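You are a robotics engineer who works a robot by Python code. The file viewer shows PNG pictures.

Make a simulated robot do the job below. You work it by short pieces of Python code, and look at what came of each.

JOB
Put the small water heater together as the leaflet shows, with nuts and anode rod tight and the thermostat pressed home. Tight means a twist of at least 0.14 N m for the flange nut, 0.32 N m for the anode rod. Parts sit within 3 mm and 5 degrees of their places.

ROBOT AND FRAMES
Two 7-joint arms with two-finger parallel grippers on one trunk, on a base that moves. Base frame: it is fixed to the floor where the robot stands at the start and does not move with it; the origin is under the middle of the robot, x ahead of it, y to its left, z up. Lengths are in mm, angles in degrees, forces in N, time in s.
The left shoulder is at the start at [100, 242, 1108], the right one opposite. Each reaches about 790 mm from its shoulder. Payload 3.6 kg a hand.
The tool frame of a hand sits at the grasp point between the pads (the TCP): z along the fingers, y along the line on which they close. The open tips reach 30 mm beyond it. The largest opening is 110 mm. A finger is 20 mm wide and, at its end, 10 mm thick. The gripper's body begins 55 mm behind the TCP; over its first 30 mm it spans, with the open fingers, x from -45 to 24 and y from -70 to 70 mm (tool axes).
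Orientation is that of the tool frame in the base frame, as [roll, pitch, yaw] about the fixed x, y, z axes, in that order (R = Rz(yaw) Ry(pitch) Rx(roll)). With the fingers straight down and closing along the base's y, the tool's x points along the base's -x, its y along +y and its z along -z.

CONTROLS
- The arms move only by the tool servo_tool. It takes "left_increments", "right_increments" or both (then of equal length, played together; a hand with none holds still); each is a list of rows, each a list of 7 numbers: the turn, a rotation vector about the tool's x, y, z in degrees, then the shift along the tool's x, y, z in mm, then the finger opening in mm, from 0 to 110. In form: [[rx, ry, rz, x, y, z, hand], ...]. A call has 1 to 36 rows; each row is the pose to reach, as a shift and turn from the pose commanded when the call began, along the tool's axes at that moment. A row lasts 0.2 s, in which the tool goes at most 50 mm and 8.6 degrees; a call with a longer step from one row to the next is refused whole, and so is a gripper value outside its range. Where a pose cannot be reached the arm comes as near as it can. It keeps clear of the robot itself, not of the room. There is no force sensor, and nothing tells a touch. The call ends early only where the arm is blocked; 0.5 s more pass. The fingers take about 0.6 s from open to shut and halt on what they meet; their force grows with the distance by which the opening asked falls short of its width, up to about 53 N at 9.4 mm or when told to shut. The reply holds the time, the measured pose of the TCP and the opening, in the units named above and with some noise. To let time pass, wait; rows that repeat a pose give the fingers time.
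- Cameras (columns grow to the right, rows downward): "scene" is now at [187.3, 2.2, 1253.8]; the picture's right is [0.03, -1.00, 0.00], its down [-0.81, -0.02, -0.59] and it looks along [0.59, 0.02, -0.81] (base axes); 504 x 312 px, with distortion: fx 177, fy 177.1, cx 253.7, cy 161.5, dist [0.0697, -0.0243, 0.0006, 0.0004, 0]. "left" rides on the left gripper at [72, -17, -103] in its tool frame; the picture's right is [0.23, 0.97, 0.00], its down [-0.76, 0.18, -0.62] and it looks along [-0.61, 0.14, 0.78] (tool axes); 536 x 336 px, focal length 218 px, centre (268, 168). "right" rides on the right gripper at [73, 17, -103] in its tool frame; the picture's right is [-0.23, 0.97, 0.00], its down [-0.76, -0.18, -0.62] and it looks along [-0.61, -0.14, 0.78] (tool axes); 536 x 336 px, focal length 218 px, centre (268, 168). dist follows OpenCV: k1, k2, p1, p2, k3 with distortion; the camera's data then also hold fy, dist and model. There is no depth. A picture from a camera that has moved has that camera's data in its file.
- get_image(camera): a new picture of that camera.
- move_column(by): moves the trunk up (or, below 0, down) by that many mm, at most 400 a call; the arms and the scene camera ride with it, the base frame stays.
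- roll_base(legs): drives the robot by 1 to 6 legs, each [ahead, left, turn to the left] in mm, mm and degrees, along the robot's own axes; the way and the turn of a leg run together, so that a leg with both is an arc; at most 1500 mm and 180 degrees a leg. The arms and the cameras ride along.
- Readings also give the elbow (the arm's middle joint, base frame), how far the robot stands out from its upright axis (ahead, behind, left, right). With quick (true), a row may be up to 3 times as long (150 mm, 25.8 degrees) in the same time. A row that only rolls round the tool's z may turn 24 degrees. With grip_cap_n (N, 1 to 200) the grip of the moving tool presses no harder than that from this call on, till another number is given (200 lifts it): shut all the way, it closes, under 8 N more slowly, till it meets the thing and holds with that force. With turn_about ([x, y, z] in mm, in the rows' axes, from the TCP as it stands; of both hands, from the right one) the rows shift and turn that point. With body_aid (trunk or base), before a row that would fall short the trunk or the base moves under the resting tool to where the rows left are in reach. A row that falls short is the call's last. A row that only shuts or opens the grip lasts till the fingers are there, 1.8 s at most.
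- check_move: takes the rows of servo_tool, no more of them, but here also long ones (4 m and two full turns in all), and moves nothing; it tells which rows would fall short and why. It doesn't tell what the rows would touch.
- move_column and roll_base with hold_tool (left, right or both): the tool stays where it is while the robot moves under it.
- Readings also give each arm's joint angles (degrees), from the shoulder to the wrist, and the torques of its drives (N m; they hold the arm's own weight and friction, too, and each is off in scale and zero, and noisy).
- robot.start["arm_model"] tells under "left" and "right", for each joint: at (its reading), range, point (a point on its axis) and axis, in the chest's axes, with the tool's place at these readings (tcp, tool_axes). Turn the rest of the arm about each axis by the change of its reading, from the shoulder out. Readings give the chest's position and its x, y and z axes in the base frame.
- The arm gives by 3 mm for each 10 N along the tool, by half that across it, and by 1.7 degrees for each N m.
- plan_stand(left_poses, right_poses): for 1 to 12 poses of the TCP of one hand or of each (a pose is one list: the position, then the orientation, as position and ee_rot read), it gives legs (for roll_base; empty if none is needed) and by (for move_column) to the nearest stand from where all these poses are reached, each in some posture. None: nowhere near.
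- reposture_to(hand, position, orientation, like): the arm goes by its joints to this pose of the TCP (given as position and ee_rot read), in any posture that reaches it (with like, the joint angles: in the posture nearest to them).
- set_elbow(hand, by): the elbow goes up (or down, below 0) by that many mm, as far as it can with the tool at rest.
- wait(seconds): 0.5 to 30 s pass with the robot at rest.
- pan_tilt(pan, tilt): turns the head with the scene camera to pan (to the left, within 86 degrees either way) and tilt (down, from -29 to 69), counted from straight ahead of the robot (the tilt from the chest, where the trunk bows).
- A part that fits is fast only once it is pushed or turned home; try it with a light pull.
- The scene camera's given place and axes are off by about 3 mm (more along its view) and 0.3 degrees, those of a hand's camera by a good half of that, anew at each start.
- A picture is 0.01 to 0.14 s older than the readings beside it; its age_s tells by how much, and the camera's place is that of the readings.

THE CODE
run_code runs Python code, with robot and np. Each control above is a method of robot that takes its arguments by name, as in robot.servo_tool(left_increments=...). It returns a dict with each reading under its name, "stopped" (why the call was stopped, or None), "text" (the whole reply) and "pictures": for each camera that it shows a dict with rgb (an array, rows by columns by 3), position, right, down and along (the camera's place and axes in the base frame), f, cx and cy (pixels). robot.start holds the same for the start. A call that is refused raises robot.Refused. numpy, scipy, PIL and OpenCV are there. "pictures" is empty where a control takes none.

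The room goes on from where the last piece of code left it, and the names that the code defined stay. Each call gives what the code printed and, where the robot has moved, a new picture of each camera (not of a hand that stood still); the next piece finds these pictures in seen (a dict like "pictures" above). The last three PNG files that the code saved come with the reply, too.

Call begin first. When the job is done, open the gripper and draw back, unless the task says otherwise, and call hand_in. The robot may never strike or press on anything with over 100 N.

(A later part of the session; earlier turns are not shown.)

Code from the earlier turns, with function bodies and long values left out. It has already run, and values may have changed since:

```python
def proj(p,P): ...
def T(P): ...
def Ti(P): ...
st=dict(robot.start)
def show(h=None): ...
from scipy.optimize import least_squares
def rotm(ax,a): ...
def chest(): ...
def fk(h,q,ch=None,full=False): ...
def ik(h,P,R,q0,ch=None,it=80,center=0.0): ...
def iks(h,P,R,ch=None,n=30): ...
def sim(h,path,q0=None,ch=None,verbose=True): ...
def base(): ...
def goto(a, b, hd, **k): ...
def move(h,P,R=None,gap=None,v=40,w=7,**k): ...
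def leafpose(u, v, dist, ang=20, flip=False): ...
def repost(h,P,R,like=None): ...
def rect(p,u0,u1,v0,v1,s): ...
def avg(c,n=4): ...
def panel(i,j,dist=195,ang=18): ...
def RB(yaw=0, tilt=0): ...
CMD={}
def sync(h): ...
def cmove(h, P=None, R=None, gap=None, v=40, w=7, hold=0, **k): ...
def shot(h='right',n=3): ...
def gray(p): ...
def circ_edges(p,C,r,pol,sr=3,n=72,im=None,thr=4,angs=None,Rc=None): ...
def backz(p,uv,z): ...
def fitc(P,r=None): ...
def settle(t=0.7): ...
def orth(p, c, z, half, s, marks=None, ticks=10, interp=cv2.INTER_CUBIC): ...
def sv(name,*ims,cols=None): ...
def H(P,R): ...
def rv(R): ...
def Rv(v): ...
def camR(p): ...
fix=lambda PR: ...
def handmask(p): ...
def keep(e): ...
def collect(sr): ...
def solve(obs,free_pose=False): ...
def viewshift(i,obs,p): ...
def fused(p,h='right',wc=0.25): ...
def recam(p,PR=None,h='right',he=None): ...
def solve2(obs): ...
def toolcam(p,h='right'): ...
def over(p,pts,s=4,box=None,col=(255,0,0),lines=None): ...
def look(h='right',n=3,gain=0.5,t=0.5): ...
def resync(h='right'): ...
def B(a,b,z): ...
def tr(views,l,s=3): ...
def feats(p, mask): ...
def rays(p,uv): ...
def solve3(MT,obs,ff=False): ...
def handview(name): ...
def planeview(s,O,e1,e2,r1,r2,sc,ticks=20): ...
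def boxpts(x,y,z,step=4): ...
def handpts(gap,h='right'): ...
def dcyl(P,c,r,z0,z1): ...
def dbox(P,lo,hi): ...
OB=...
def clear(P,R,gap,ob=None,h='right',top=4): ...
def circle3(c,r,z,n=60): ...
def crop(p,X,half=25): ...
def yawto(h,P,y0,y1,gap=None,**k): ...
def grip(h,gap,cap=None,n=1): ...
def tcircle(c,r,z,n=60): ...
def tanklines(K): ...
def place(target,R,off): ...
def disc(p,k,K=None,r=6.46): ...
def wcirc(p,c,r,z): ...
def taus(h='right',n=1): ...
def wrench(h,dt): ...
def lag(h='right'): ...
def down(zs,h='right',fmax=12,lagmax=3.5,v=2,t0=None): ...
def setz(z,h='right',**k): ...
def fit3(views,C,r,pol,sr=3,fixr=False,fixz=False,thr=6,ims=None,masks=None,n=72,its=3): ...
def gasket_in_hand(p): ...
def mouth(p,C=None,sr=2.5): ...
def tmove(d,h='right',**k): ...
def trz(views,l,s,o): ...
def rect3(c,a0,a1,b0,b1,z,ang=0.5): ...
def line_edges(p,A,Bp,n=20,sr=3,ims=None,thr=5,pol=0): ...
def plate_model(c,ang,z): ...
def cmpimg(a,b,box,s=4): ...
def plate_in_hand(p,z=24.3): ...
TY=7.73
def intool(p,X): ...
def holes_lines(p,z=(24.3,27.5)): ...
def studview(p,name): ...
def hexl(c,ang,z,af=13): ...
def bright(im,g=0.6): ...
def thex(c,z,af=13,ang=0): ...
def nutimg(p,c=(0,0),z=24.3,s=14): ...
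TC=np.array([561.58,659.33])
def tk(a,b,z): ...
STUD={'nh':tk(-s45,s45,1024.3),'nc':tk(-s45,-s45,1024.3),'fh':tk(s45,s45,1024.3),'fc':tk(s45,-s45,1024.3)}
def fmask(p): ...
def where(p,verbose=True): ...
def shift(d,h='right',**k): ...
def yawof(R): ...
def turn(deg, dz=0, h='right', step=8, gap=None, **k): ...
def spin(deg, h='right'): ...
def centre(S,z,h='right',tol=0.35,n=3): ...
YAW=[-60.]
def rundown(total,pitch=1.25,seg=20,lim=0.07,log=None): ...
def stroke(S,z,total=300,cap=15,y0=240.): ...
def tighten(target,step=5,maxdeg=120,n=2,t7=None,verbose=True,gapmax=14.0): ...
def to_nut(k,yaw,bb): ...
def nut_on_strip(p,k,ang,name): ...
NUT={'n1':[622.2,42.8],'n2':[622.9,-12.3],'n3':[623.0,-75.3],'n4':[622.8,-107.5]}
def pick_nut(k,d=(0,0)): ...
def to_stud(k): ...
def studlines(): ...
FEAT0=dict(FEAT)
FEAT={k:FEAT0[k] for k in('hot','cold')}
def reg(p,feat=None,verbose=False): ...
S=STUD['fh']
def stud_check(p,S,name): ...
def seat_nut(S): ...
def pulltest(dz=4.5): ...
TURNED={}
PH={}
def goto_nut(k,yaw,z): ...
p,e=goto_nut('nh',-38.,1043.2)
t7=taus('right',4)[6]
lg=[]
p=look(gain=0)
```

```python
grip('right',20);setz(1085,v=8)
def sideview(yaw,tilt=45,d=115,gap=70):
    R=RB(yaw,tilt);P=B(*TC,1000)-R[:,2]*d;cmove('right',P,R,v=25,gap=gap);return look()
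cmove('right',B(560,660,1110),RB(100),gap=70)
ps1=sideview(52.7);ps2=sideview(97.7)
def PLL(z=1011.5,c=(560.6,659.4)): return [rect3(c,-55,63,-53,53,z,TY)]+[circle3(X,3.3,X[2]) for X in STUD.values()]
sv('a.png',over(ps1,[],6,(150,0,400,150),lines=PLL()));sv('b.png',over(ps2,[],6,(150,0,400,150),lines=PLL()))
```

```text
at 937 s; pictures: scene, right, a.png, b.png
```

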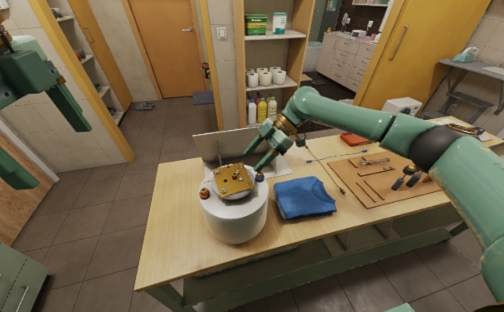

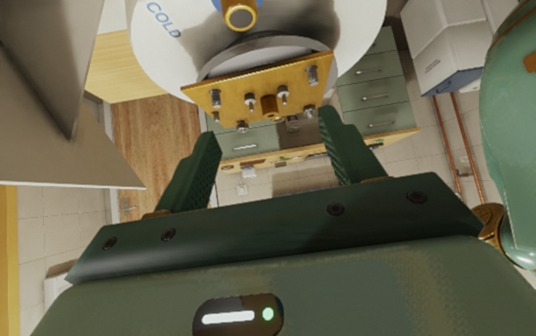

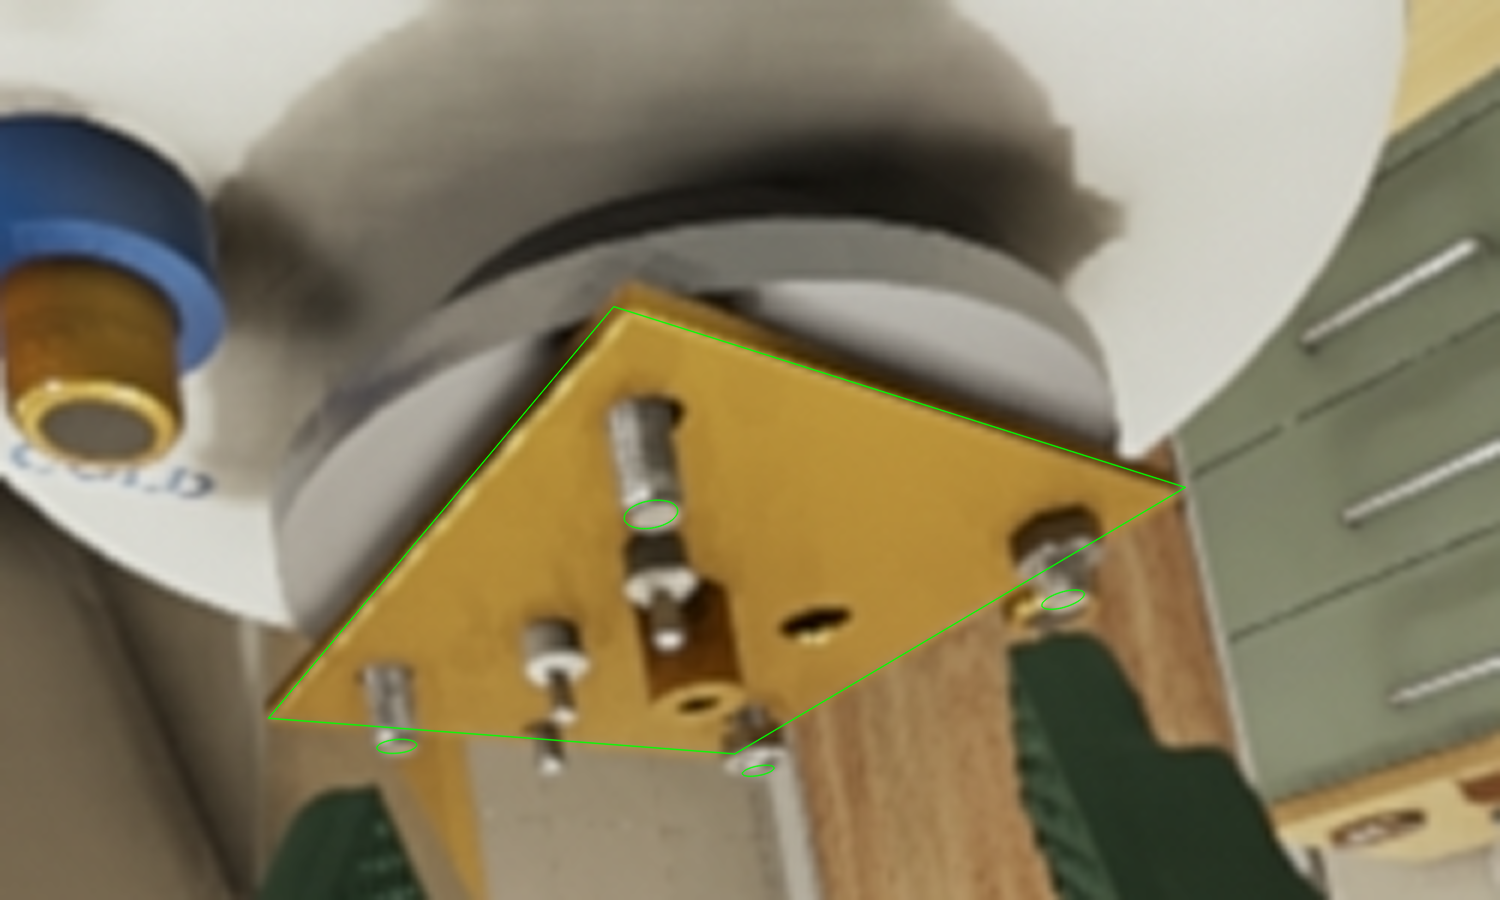

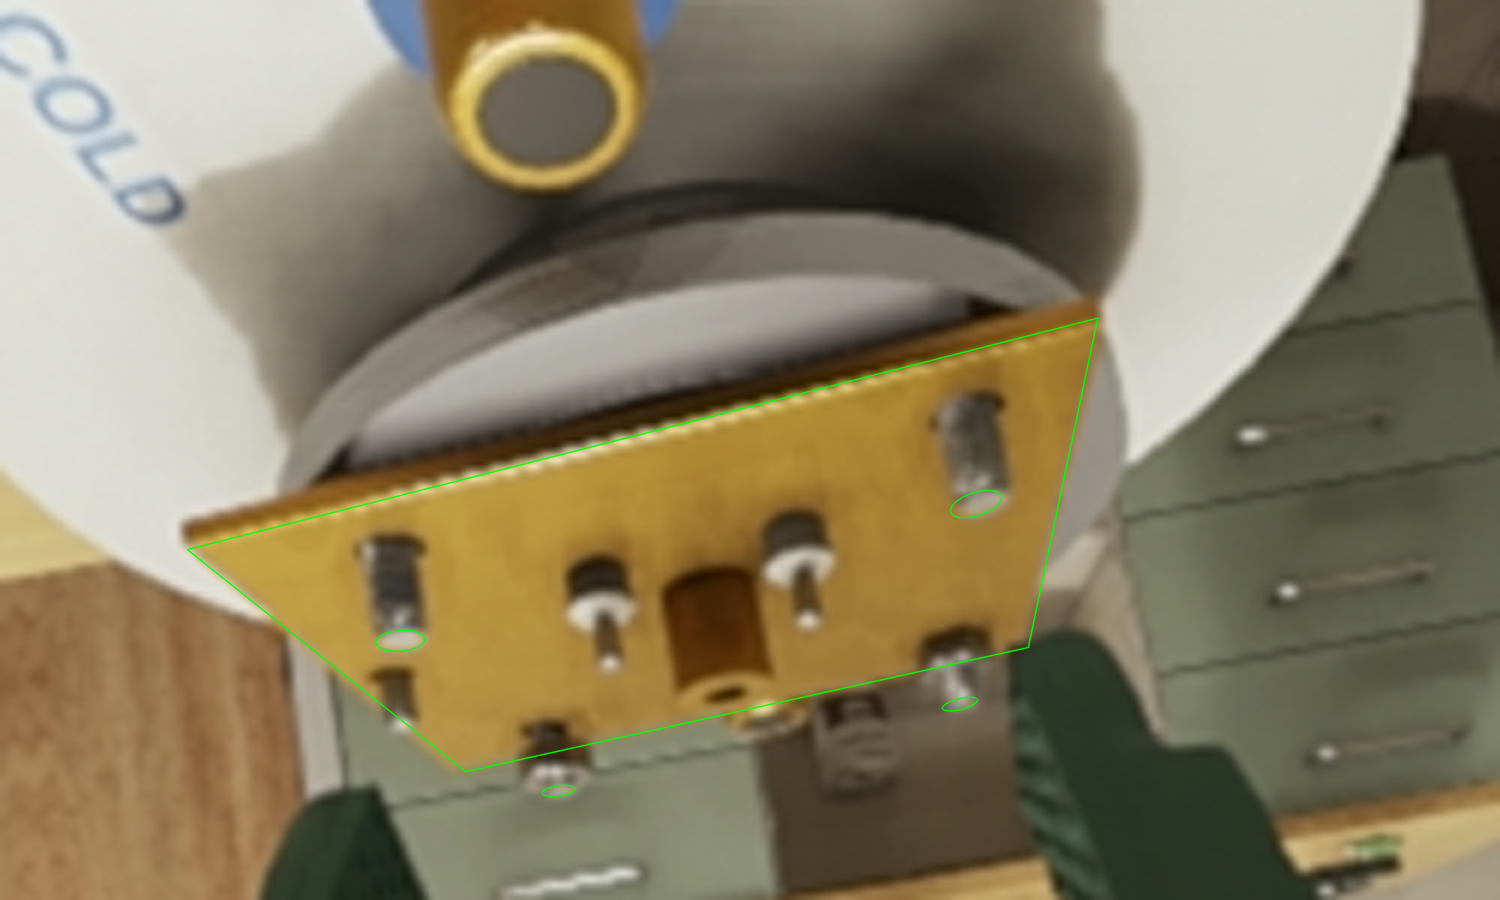

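```python
ob={a:b for a,b in OB.items() if a!='strip'}
for k,o in(('n3','n4'),('n4','n3')):
    for y in(93,153,213):print(k,y,clear(B(*NUT[k],850),RB(y),21,dict(ob,nut=('c',np.array(NUT[o]),7.5,818,825.3)),top=3))
cmove('right',B(540,620,1120),RB(120),gap=21)
p=to_nut('n3',93,130);nut_on_strip(p,'n3',3,'a.png');show('right')
```

```text
n3 93 [(8.6, 'cam', 'stand'), (16.3, 'fing', 'nut'), (34.8, 'body', 'th')]
n3 153 [(1.9, 'fing', 'nut'), (47.6, 'body', 'an'), (49.0, 'body', 'stand')]
n3 213 [(2.5, 'fing', 'nut'), (36.4, 'body', 'th'), (44.7, 'body', 'thh')]
n4 93 [(-4.7, 'cam', 'stand'), (14.1, 'brk', 'stand'), (16.3, 'fing', 'nut')]
n4 153 [(1.9, 'fing', 'nut'), (20.2, 'body', 'stand'), (44.6, 'wrist', 'stand')]
n4 213 [(2.5, 'fing', 'nut'), (31.5, 'box', 'stand'), (33.2, 'wrist', 'stand')]
base bench [ 60.2 131.2] 0.40000000000000036
[(8.6, 'cam', 'stand'), (34.8, 'body', 'th'), (36.1, 'brk', 'stand'), (40.3, 'body', 'an')]
tcp [623.  -75.5 865. ] nut in tool [-0.2 -0.1 39.7]
right [590.5, -211.2, 865.3] [179.9, 0.1, -99.6] gap 21.1 q [76.7, 24.2, -99.0, 58.0, 106.9, -79.8, -33.9] elb [337.6, -291.9, 1169.5]
base [87.8, 114.9, -12.4] out [620.0, 281.0, 499.0, 413.0] chest [118.1, 107.7, 1267.7] trav [-382.0, 381.0] t 952.8
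at 953 s; pictures: scene, right, left, a.png
```

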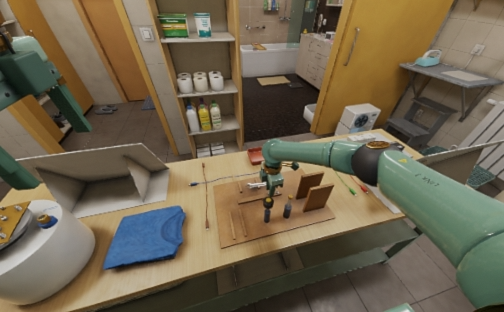

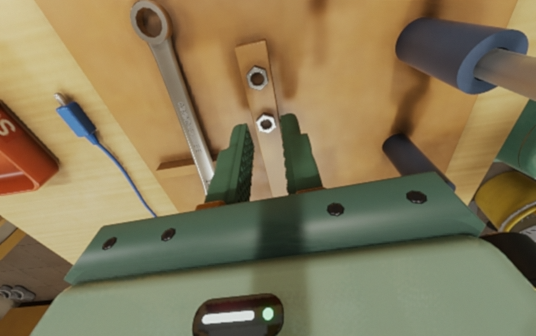

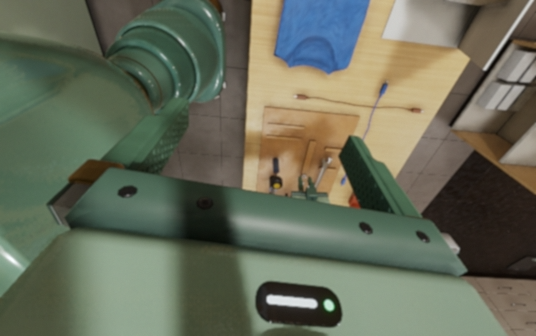

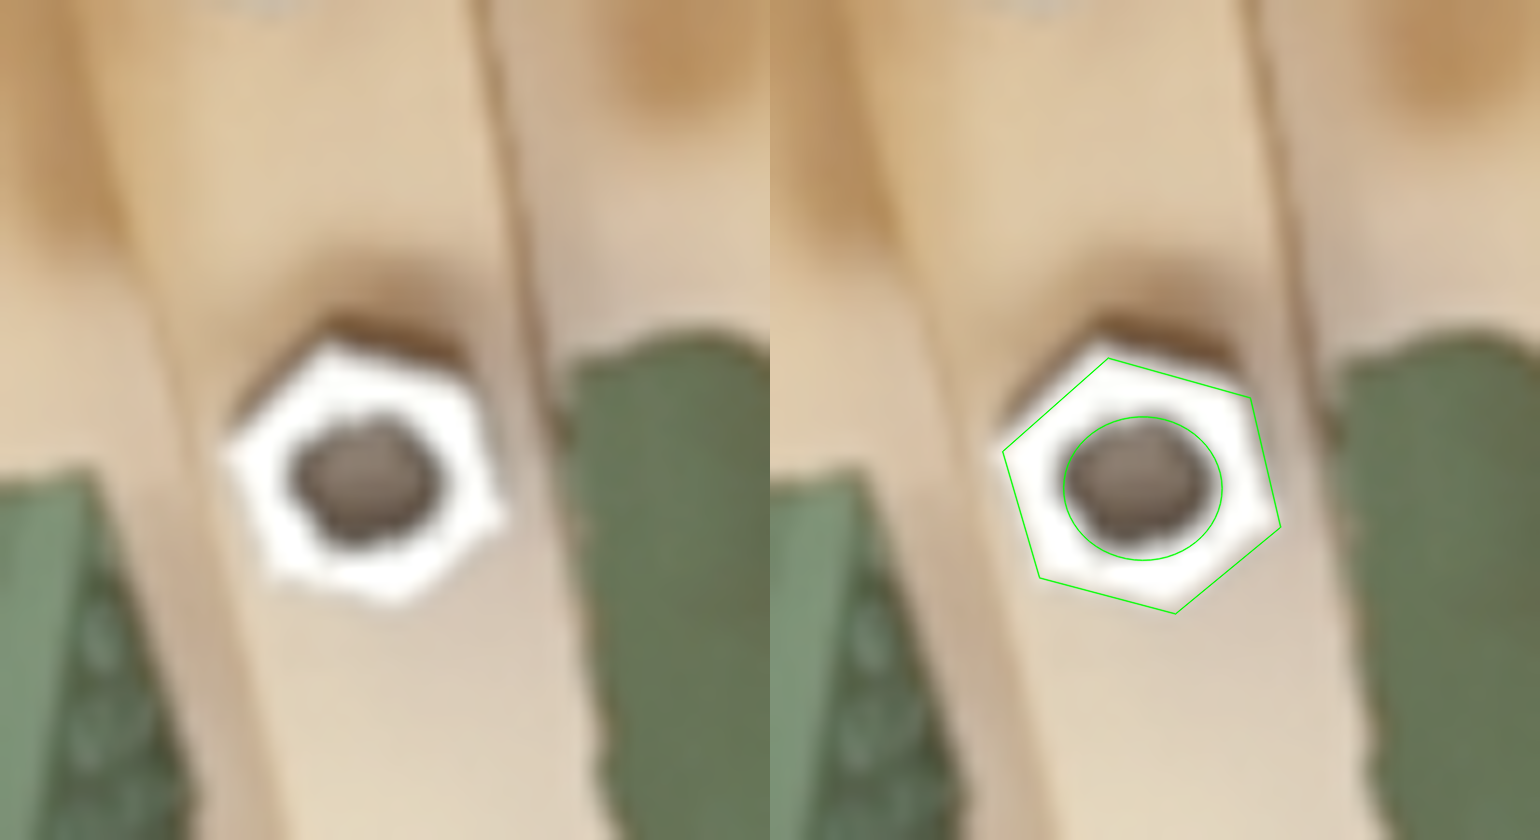

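```python
p1=pick_nut('n3',(0.4,-0.4));sv('a.png',*nutimg(p1))
if 11.5<st['right_finger_gap']<13.2:
    S=STUD['fc'];p=to_stud('fc');stud_check(p,S,'b.png')
```

```text
[623.5 -75.5 850.2]
gap 12.3 12.3
base bench [ 49.6 709.5] 0.0
right [728.9, 475.8, 1080.0] [-180.0, 0.2, 47.1] gap 12.3 q [84.7, 14.0, -71.7, 68.4, 119.4, -125.9, -144.1] elb [488.8, 321.5, 1222.5]
base [205.5, 680.7, -12.8] out [633.0, 279.0, 499.0, 366.0] chest [236.5, 674.6, 1269.3] trav [-384.0, 379.0] t 973.3
reg [ 0.5  0.4 -0. ] ['hot']
stud in tool [ 0.1  0.3 56.1]
at 973 s; pictures: scene, right, left, a.png, b.png
```

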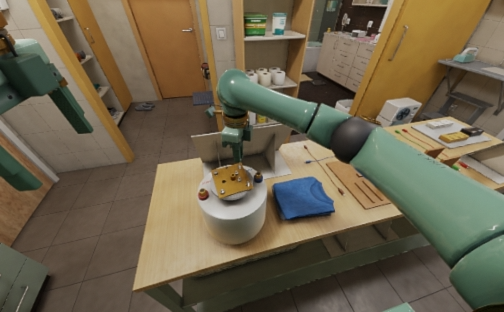

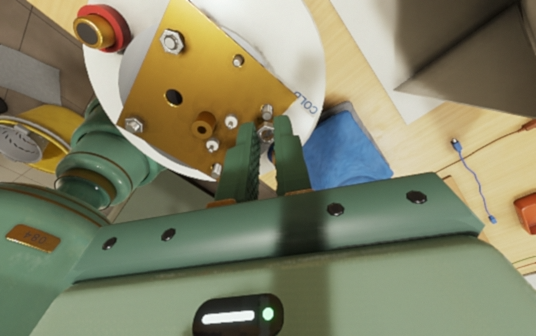

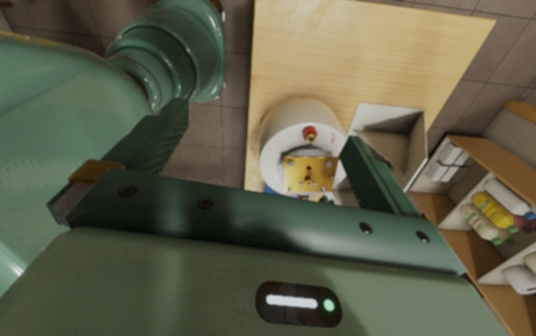

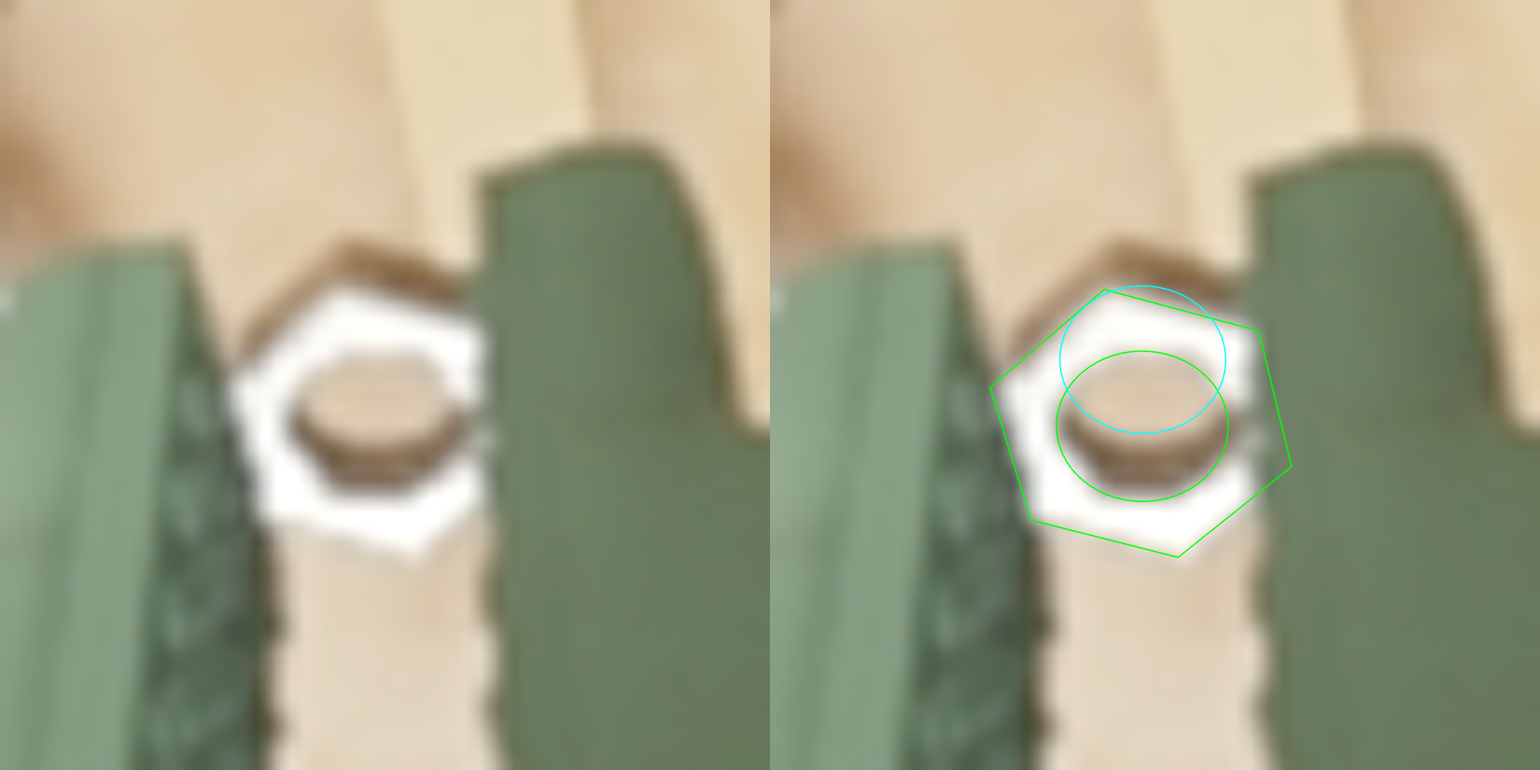

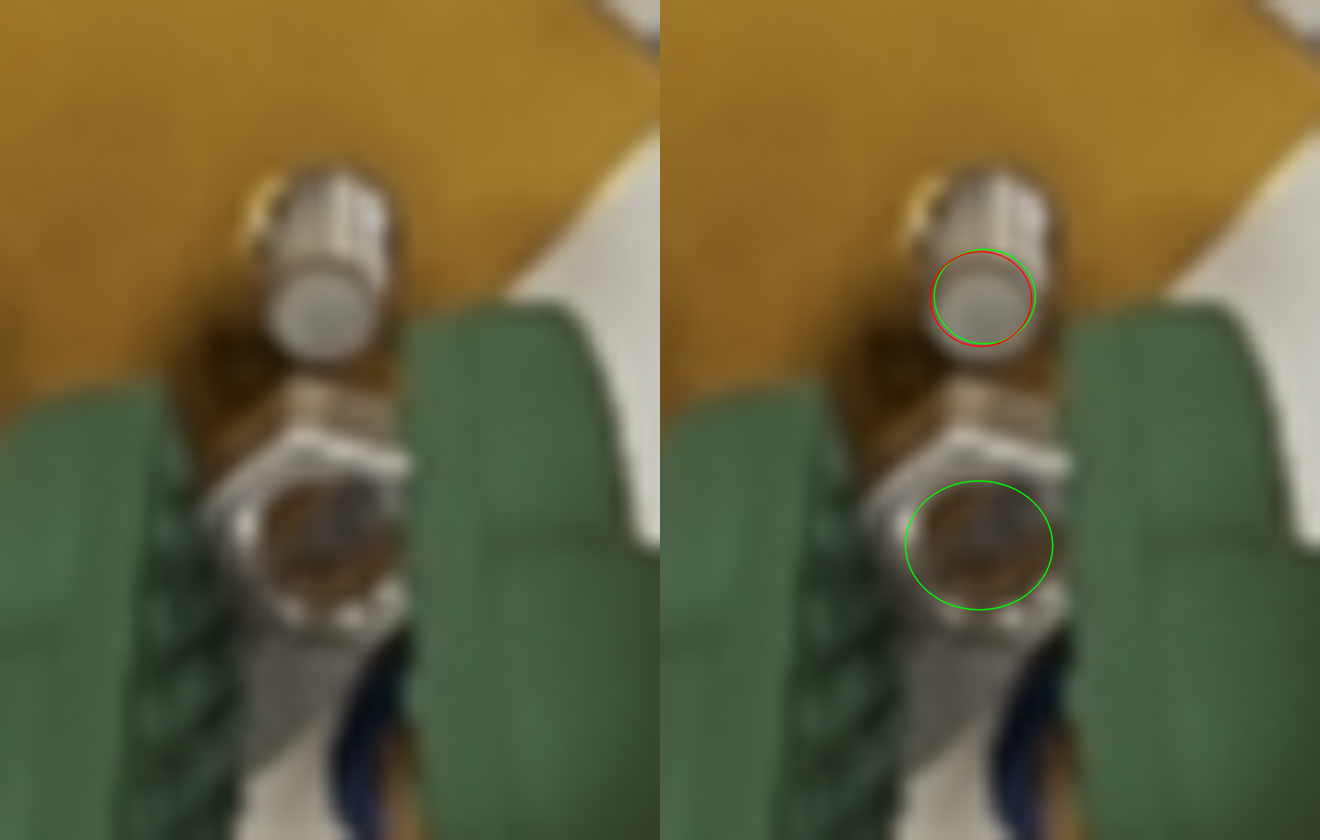

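```python
import inspect
PITCH=1.25
S=STUD['fc'];p=seat_nut(S);show('right')
sv('a.png',over(p,[],4,(170,40,380,230)))
```

```text
err [-0.6 -0.2]
z 1057 lag [-1.2  0.  -0.2] F [1.4 1.1 0.4] Tz 0.05 gap 12.3
z 1055 lag [ 0.3  0.2 -0.7] F [ 0.4 -1.   0.7] Tz 0.06 gap 12.3
z 1053.5 lag [-0.   0.3  0.8] F [-0.9 -0.8  1.1] Tz -0.06 gap 12.3
z 1052 lag [-0.1  0.5 -0.5] F [3.1 0.8 1.3] Tz -0.02 gap 12.3
z 1050 lag [-0.7 -0.7 -0.6] F [ 1.6 -1.1  1.8] Tz -0.02 gap 12.3
z 1048.5 lag [-0.4 -0.9  0.4] F [ 0.6 -2.   3.3] Tz -0.04 gap 12.3
z 1047.5 lag [-0.4 -0.9  1.4] F [ 0.4 -2.2  5.7] Tz -0.05 gap 12.3
contact
tip [ 606.7  624.9 1019.2]
right [729.1, 474.8, 1048.9] [179.9, 0.1, 47.0] gap 12.3 q [81.0, 13.8, -71.3, 68.1, 114.2, -122.8, -146.7] elb [486.3, 320.8, 1204.6]
base [205.5, 680.7, -12.8] out [633.0, 279.0, 499.0, 365.0] chest [236.4, 674.5, 1269.3] trav [-384.0, 379.0] t 981.2
at 981 s; pictures: scene, right, a.png
```

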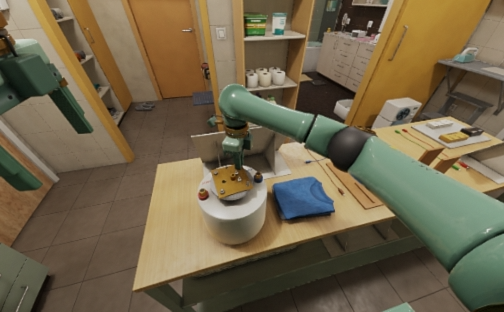

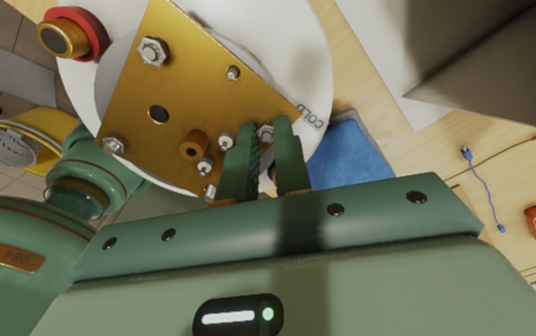

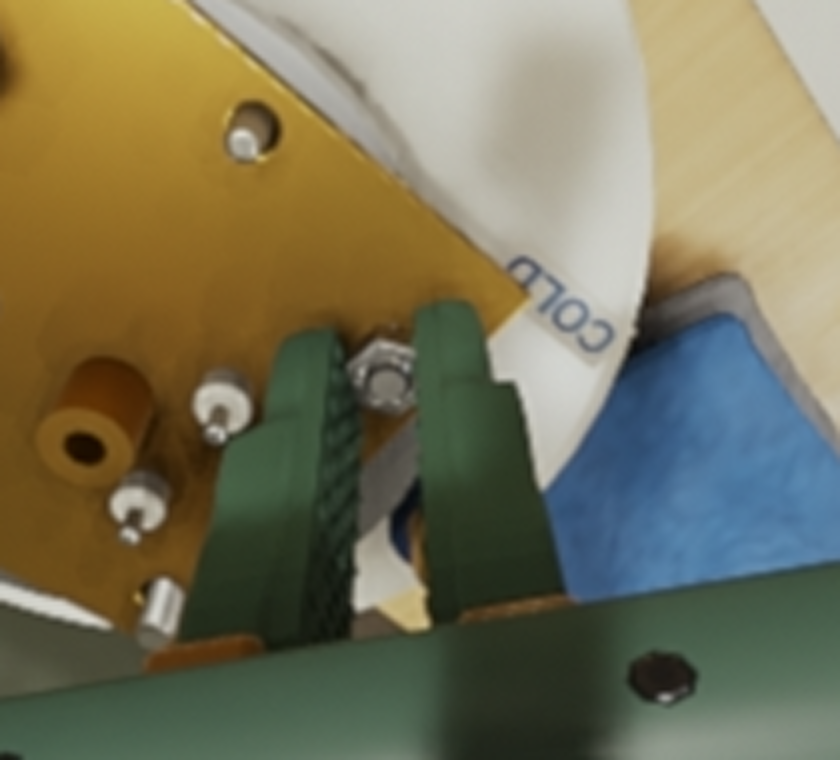

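```python
lg=[];d,t7,t=rundown(120,1.25,log=lg);print(d,t7,t,lg);print(lag())
f=pulltest();p=look(gain=0);print('tip',T(p['fus'][0]+p['fus'][1]@[0,0,30]),YAW)
sv('a.png',over(p,[],8,(220,80,320,170)))
```

```text
120 0.09000000000000001 None [(220, np.float64(0.03), 12.3, 1049.1), (200, np.float64(0.03), 12.3, 1049.1), (180, np.float64(0.01), 12.3, 1049.0), (160, np.float64(-0.0), 12.3, 1048.9), (140, np.float64(0.03), 12.3, 1048.8), (120, np.float64(0.01), 12.3, 1048.7)]
[ 1.3 -1.5  1.6]
pull: F [ -0.5   0.5 -10.6] moved 0.0 lag [ 1.4 -1.4 -2.9]
tip [ 607.4  624.  1018.7] [120.0]
at 990 s; pictures: scene, right, a.png
```

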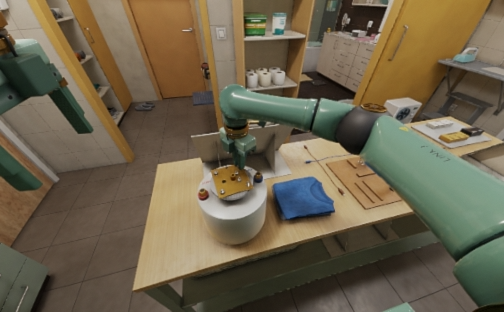

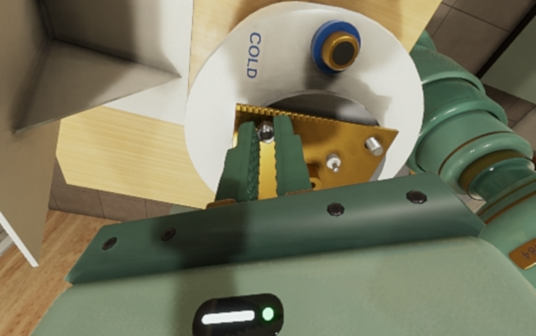

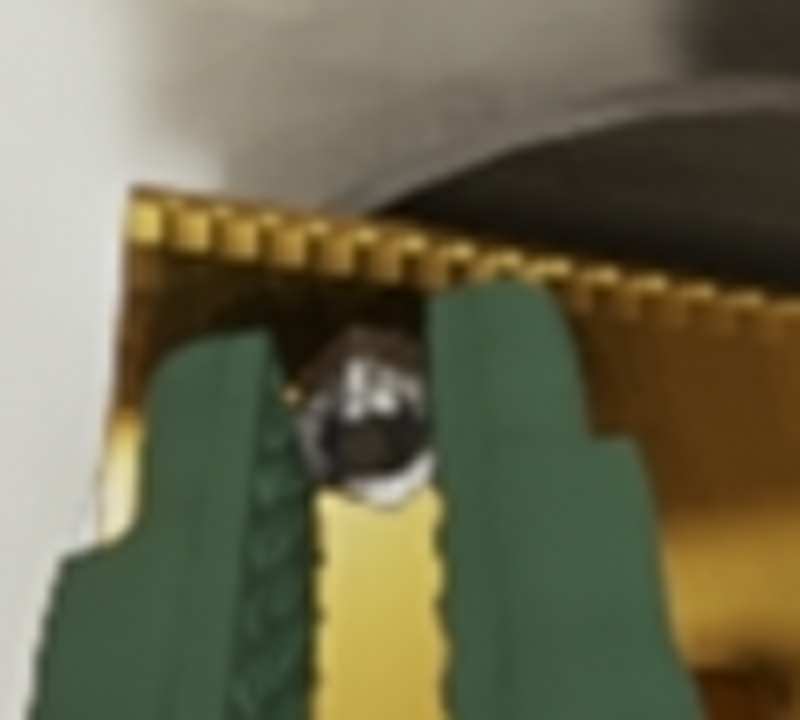

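```python
TURNED['fc']=120;PH['fc']=0.
grip('right',20);setz(1060,v=5);setz(1140,v=25);resync()
p=to_nut('n4',213,130);show('right')
nut_on_strip(p,'n4',3,'a.png')
```

```text
base bench [ 65.1 135.4] -0.09999999999999964
[(31.5, 'box', 'stand'), (33.2, 'wrist', 'stand'), (37.8, 'body', 'stand'), (46.8, 'box', 'an')]
right [584.8, -241.4, 864.3] [180.0, 0.1, 20.3] gap 21.9 q [56.7, 24.1, -55.2, 59.8, 84.8, -103.6, -154.2] elb [298.6, -286.6, 1092.6]
base [93.5, 117.6, -12.9] out [656.0, 283.0, 498.0, 425.0] chest [122.4, 109.1, 1266.2] trav [-379.0, 384.0] t 1008.2
tcp [ 623.1 -106.3  864.4] nut in tool [-0.9  0.9 39.1]
at 1008 s; pictures: scene, right, left, a.png
```

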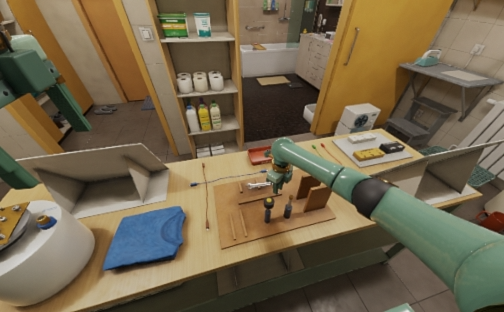

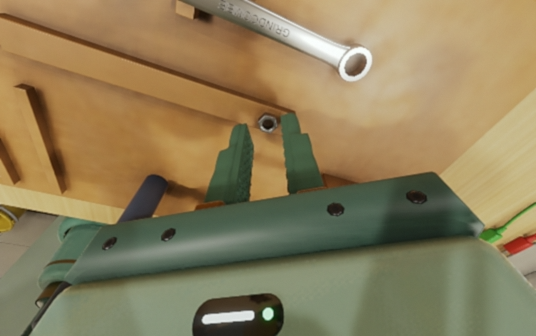

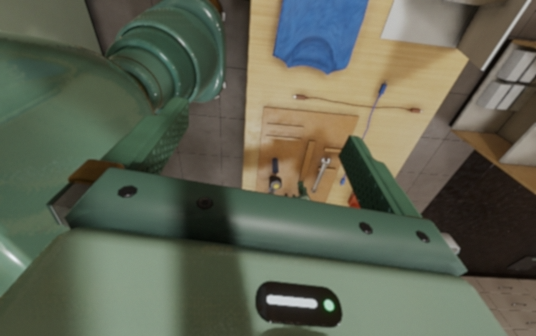

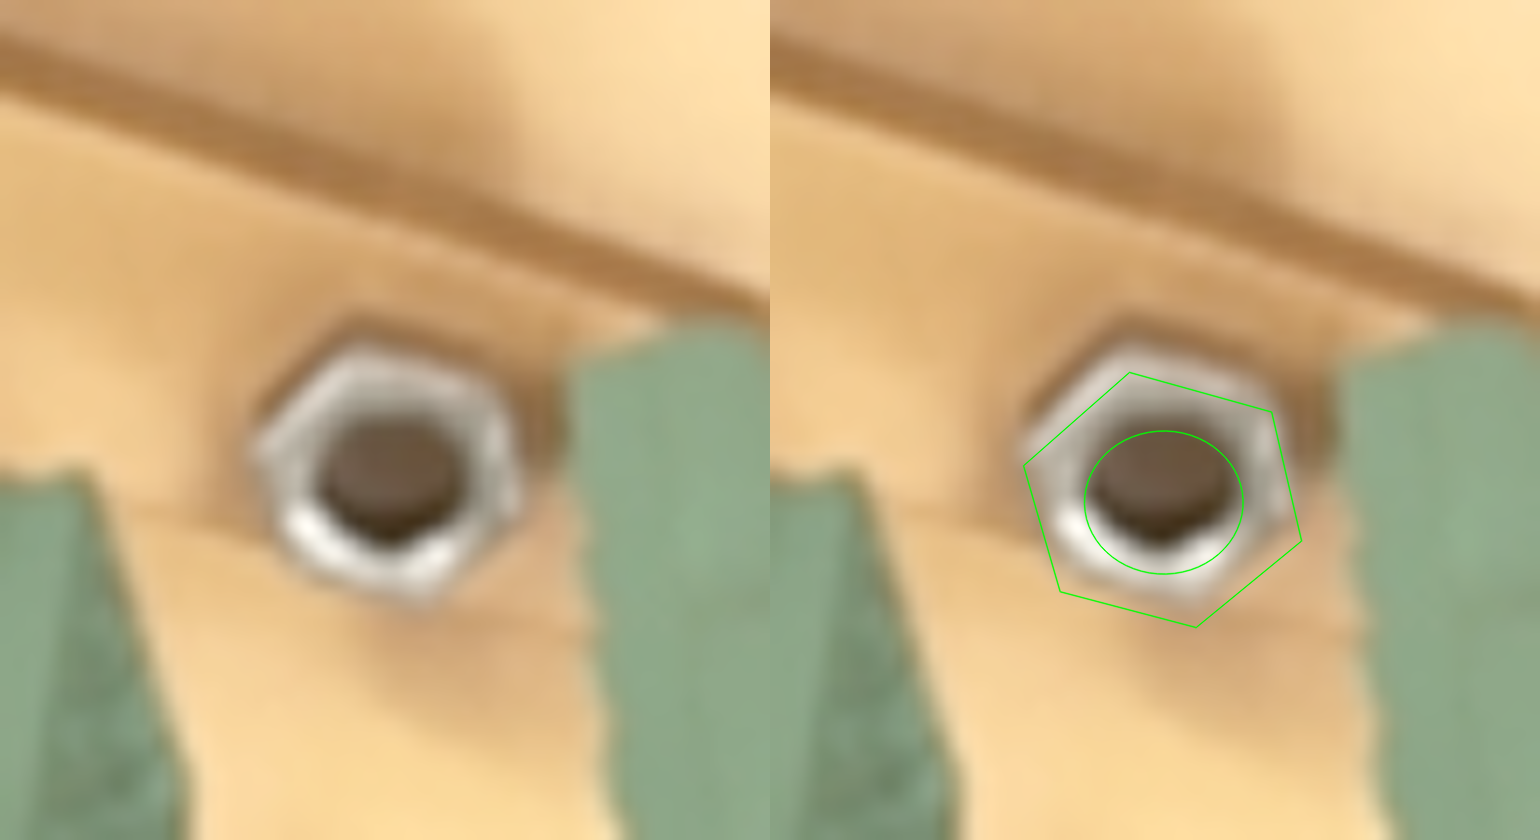

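```python
c=NUT['n4'];uv=proj(p,B(*c,825.3));uv=np.ravel(uv)
c2=T(np.ravel(backz(p,np.array([uv+np.array([-8,-24])/14]),825.3)));print(c2)
d=c2[:2]-c;print(d)
NUT['n4']=list(c2[:2]);nut_on_strip(p,'n4',3,'a.png')
p1=pick_nut('n4')
```

```text
[ 623.9 -106.7  825.3]
[1.1 0.8]
tcp [ 623.1 -106.3  864.4] nut in tool [ 0.5  0.8 39.1]
[ 624.5 -107.   849.1]
gap 12.2 12.1
at 1017 s; pictures: scene, right, a.png
```

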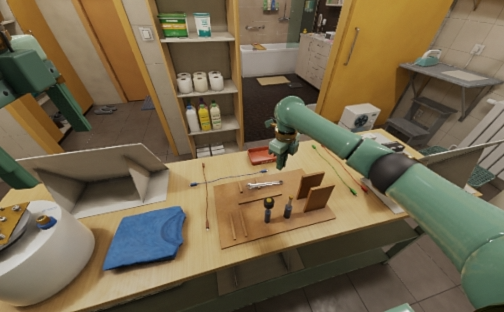

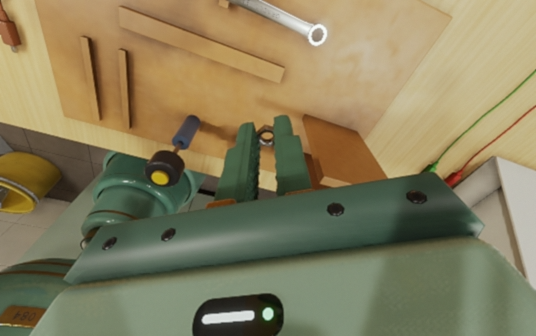

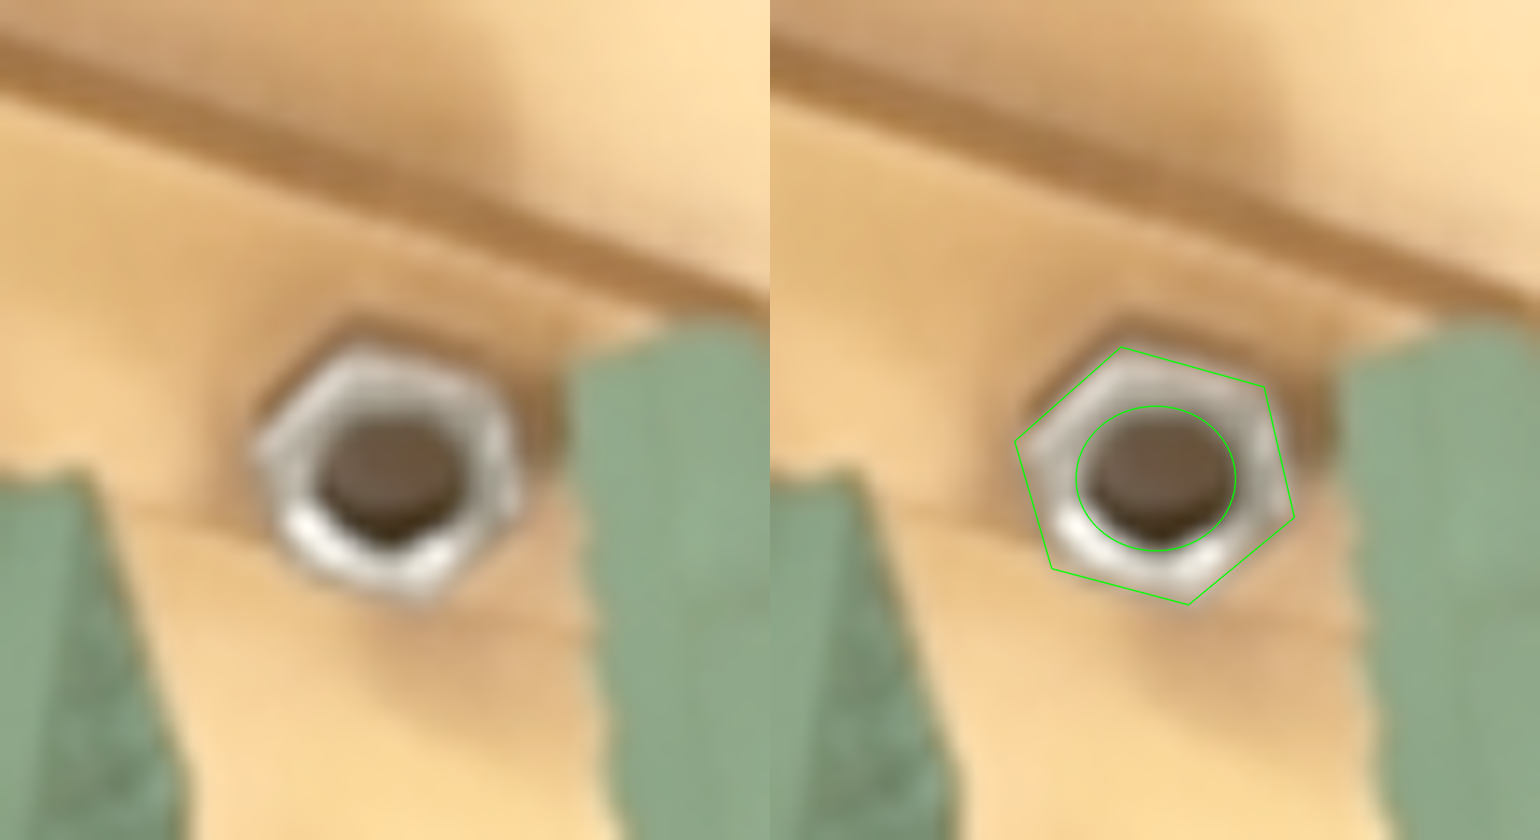

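```python
sv('b.png',*nutimg(p1))
p=to_stud('nc');S=STUD['nc'];stud_check(p,S,'a.png')
```

```text
base bench [ 47.3 701.2] -0.1999999999999993
right [650.4, 482.7, 1079.3] [179.9, -0.2, 47.1] gap 12.1 q [76.9, 20.9, -64.6, 93.0, 126.8, -139.5, -120.8] elb [462.2, 279.8, 1185.7]
base [201.5, 673.1, -13.0] out [558.0, 281.0, 499.0, 401.0] chest [231.8, 669.6, 1268.2] trav [-379.0, 384.0] t 1027.1
reg [ 0.3  0.2 -0.1] ['cold']
stud in tool [ 0.  -0.2 55.2]
at 1027 s; pictures: scene, right, left, b.png, a.png
```

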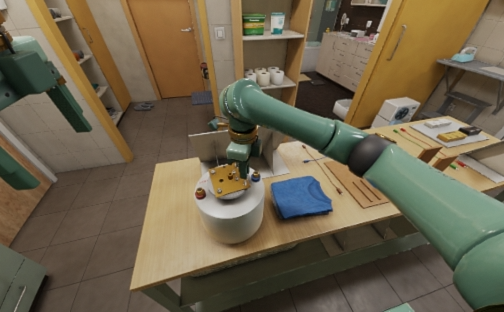

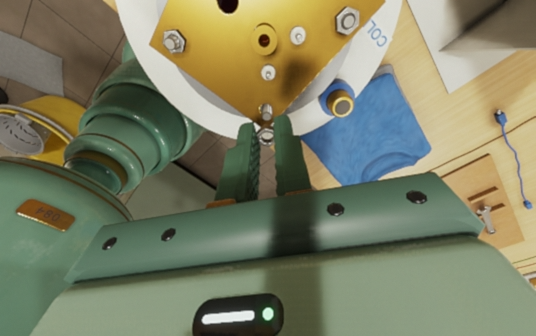

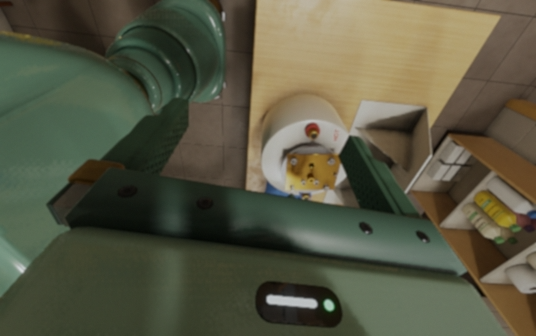

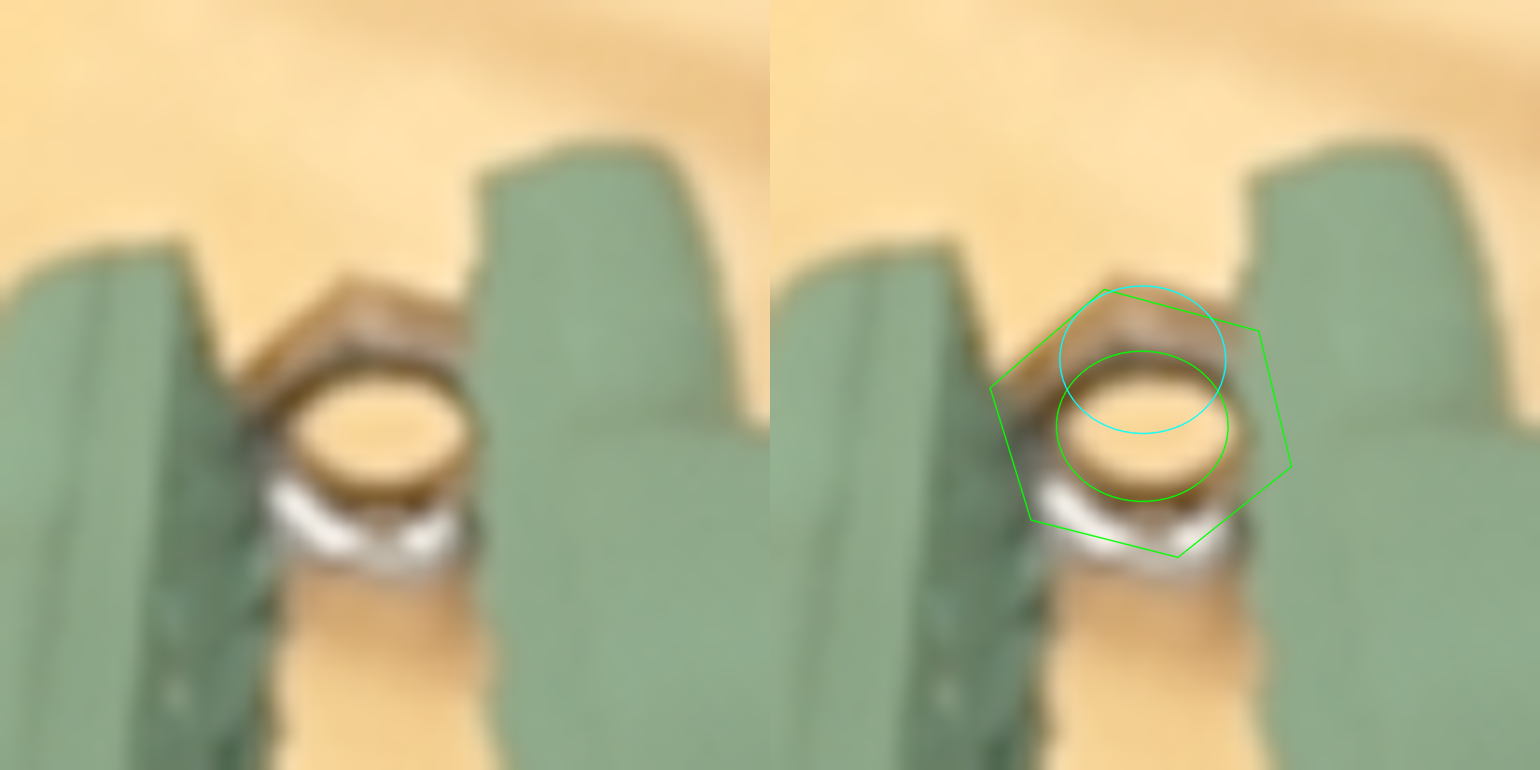

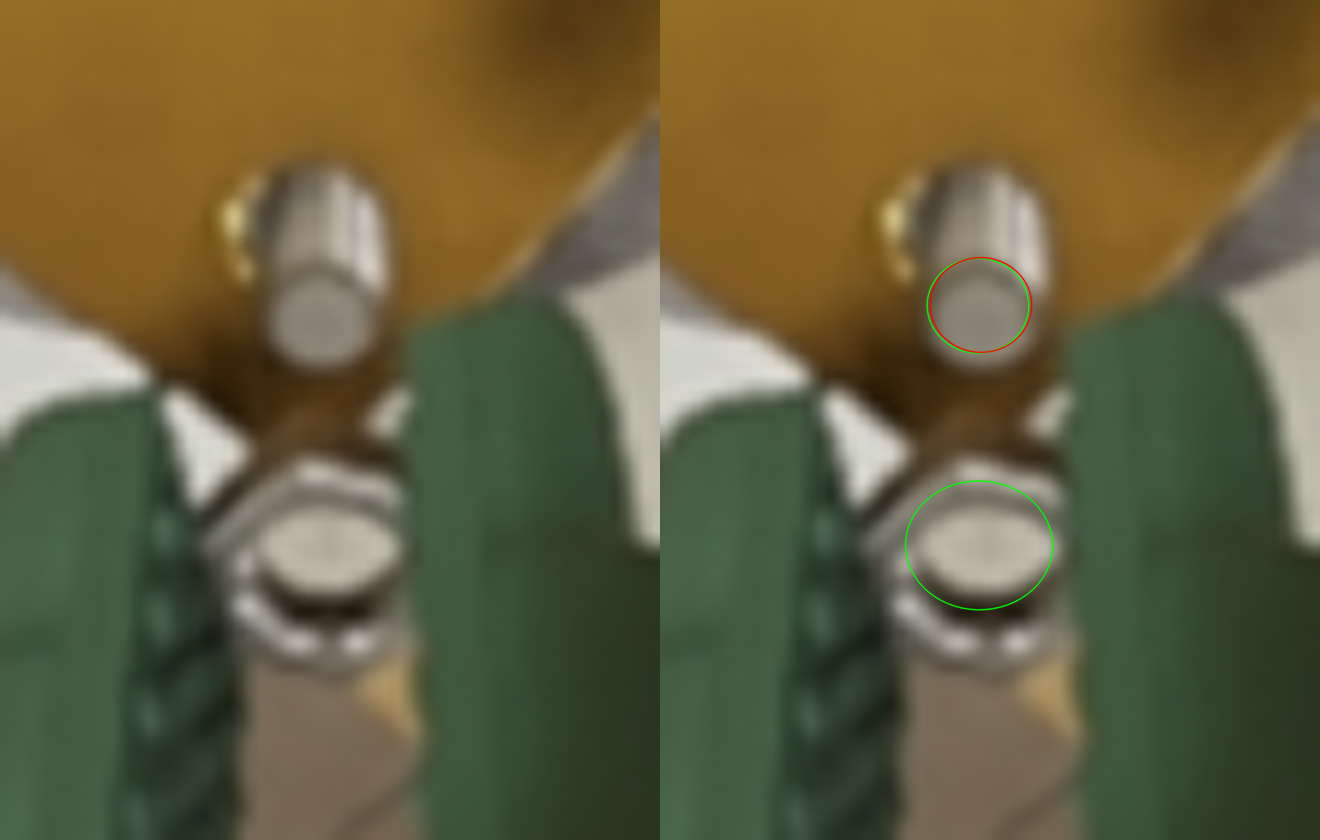

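```python
S2=S+np.r_[0.7*T(RB(240)[:,0])[:2],0];print(S2)
p=seat_nut(S2)
sv('a.png',over(p,[],8,(220,80,320,170)))
```

```text
[ 528.   615.4 1024.3]
err [-0.3 -0.1]
z 1057 lag [-0.5 -0.3 -0.5] F [-0.9 -1.3  1. ] Tz -0.05 gap 12.1
z 1055 lag [-0.4 -0.6  0.6] F [-1.1 -1.9 -0.2] Tz -0.02 gap 12.1
z 1053.5 lag [-0.2 -1.1  1.7] F [0.3 1.1 3.6] Tz -0.03 gap 12.1
z 1052 lag [-1.3 -0.7  0.5] F [-0.2 -0.5  0.7] Tz -0.01 gap 12.1
z 1050 lag [-1.  -0.5 -0.4] F [2.  2.1 1.6] Tz -0.0 gap 12.1
z 1048.5 lag [-0.8 -0.2  0.7] F [0.5 1.4 1.2] Tz -0.02 gap 12.2
z 1047.5 lag [ 0.7 -0.5  0.4] F [1.7 1.8 0.9] Tz -0.04 gap 12.2
z 1046.5 lag [ 0.6 -0.4  0.9] F [-2.   1.5  4.6] Tz -0.06 gap 12.1
contact
tip [ 528.5  615.1 1017.4]
at 1035 s; pictures: scene, right, a.png
```

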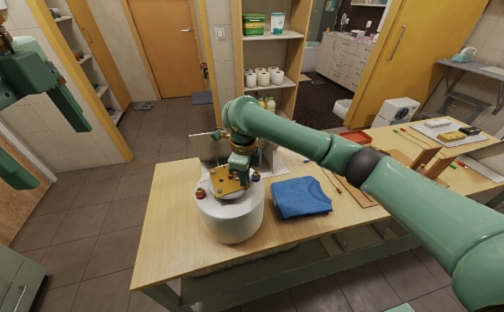

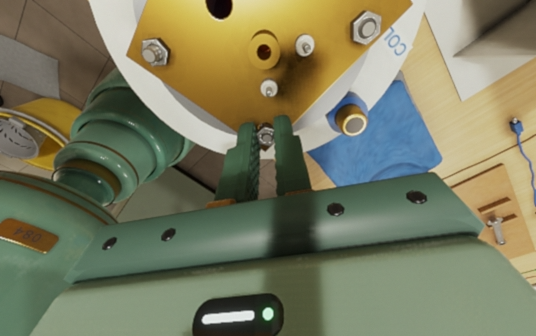

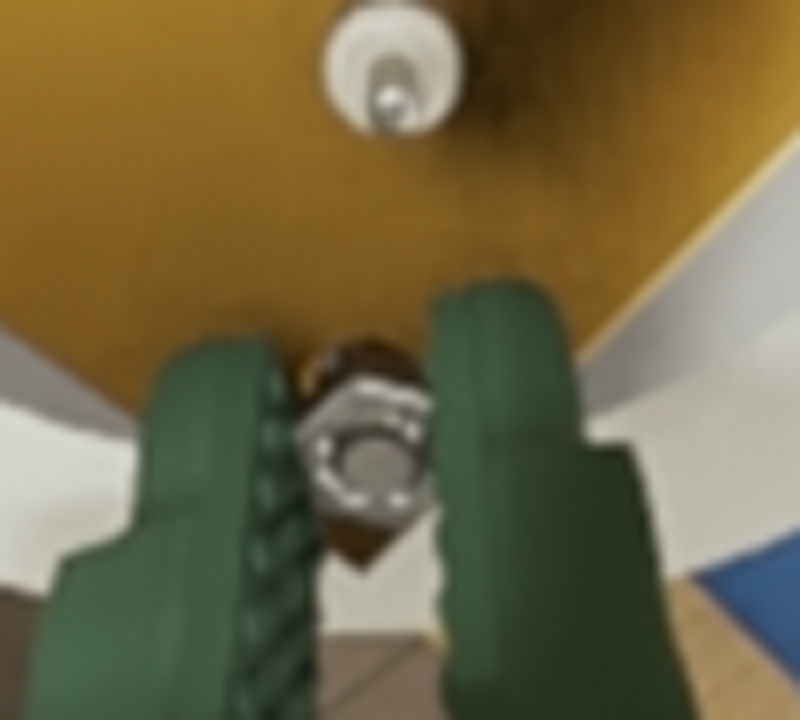

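```python
lg=[];d,t7,t=rundown(120,1.25,log=lg);print(d,t7,t,lg);print(lag())
f=pulltest();p=look(gain=0);print('tip',T(p['fus'][0]+p['fus'][1]@[0,0,30]),YAW)
sv('a.png',over(p,[],8,(220,80,320,170)))
```

```text
120 0.08333333333333333 None [(220, np.float64(0.02), 12.1, 1047.9), (200, np.float64(0.04), 12.1, 1047.8), (180, np.float64(0.03), 12.1, 1047.4), (160, np.float64(0.03), 12.1, 1047.4), (140, np.float64(0.04), 12.1, 1047.3), (120, np.float64(0.02), 12.1, 1047.2)]
[-0.9 -0.9  1.1]
pull: F [ 1.   1.9 -9.4] moved 0.0 lag [-0.9 -1.  -3.4]
tip [ 528.   613.  1016.8] [120.0]
at 1045 s; pictures: scene, right, a.png
```

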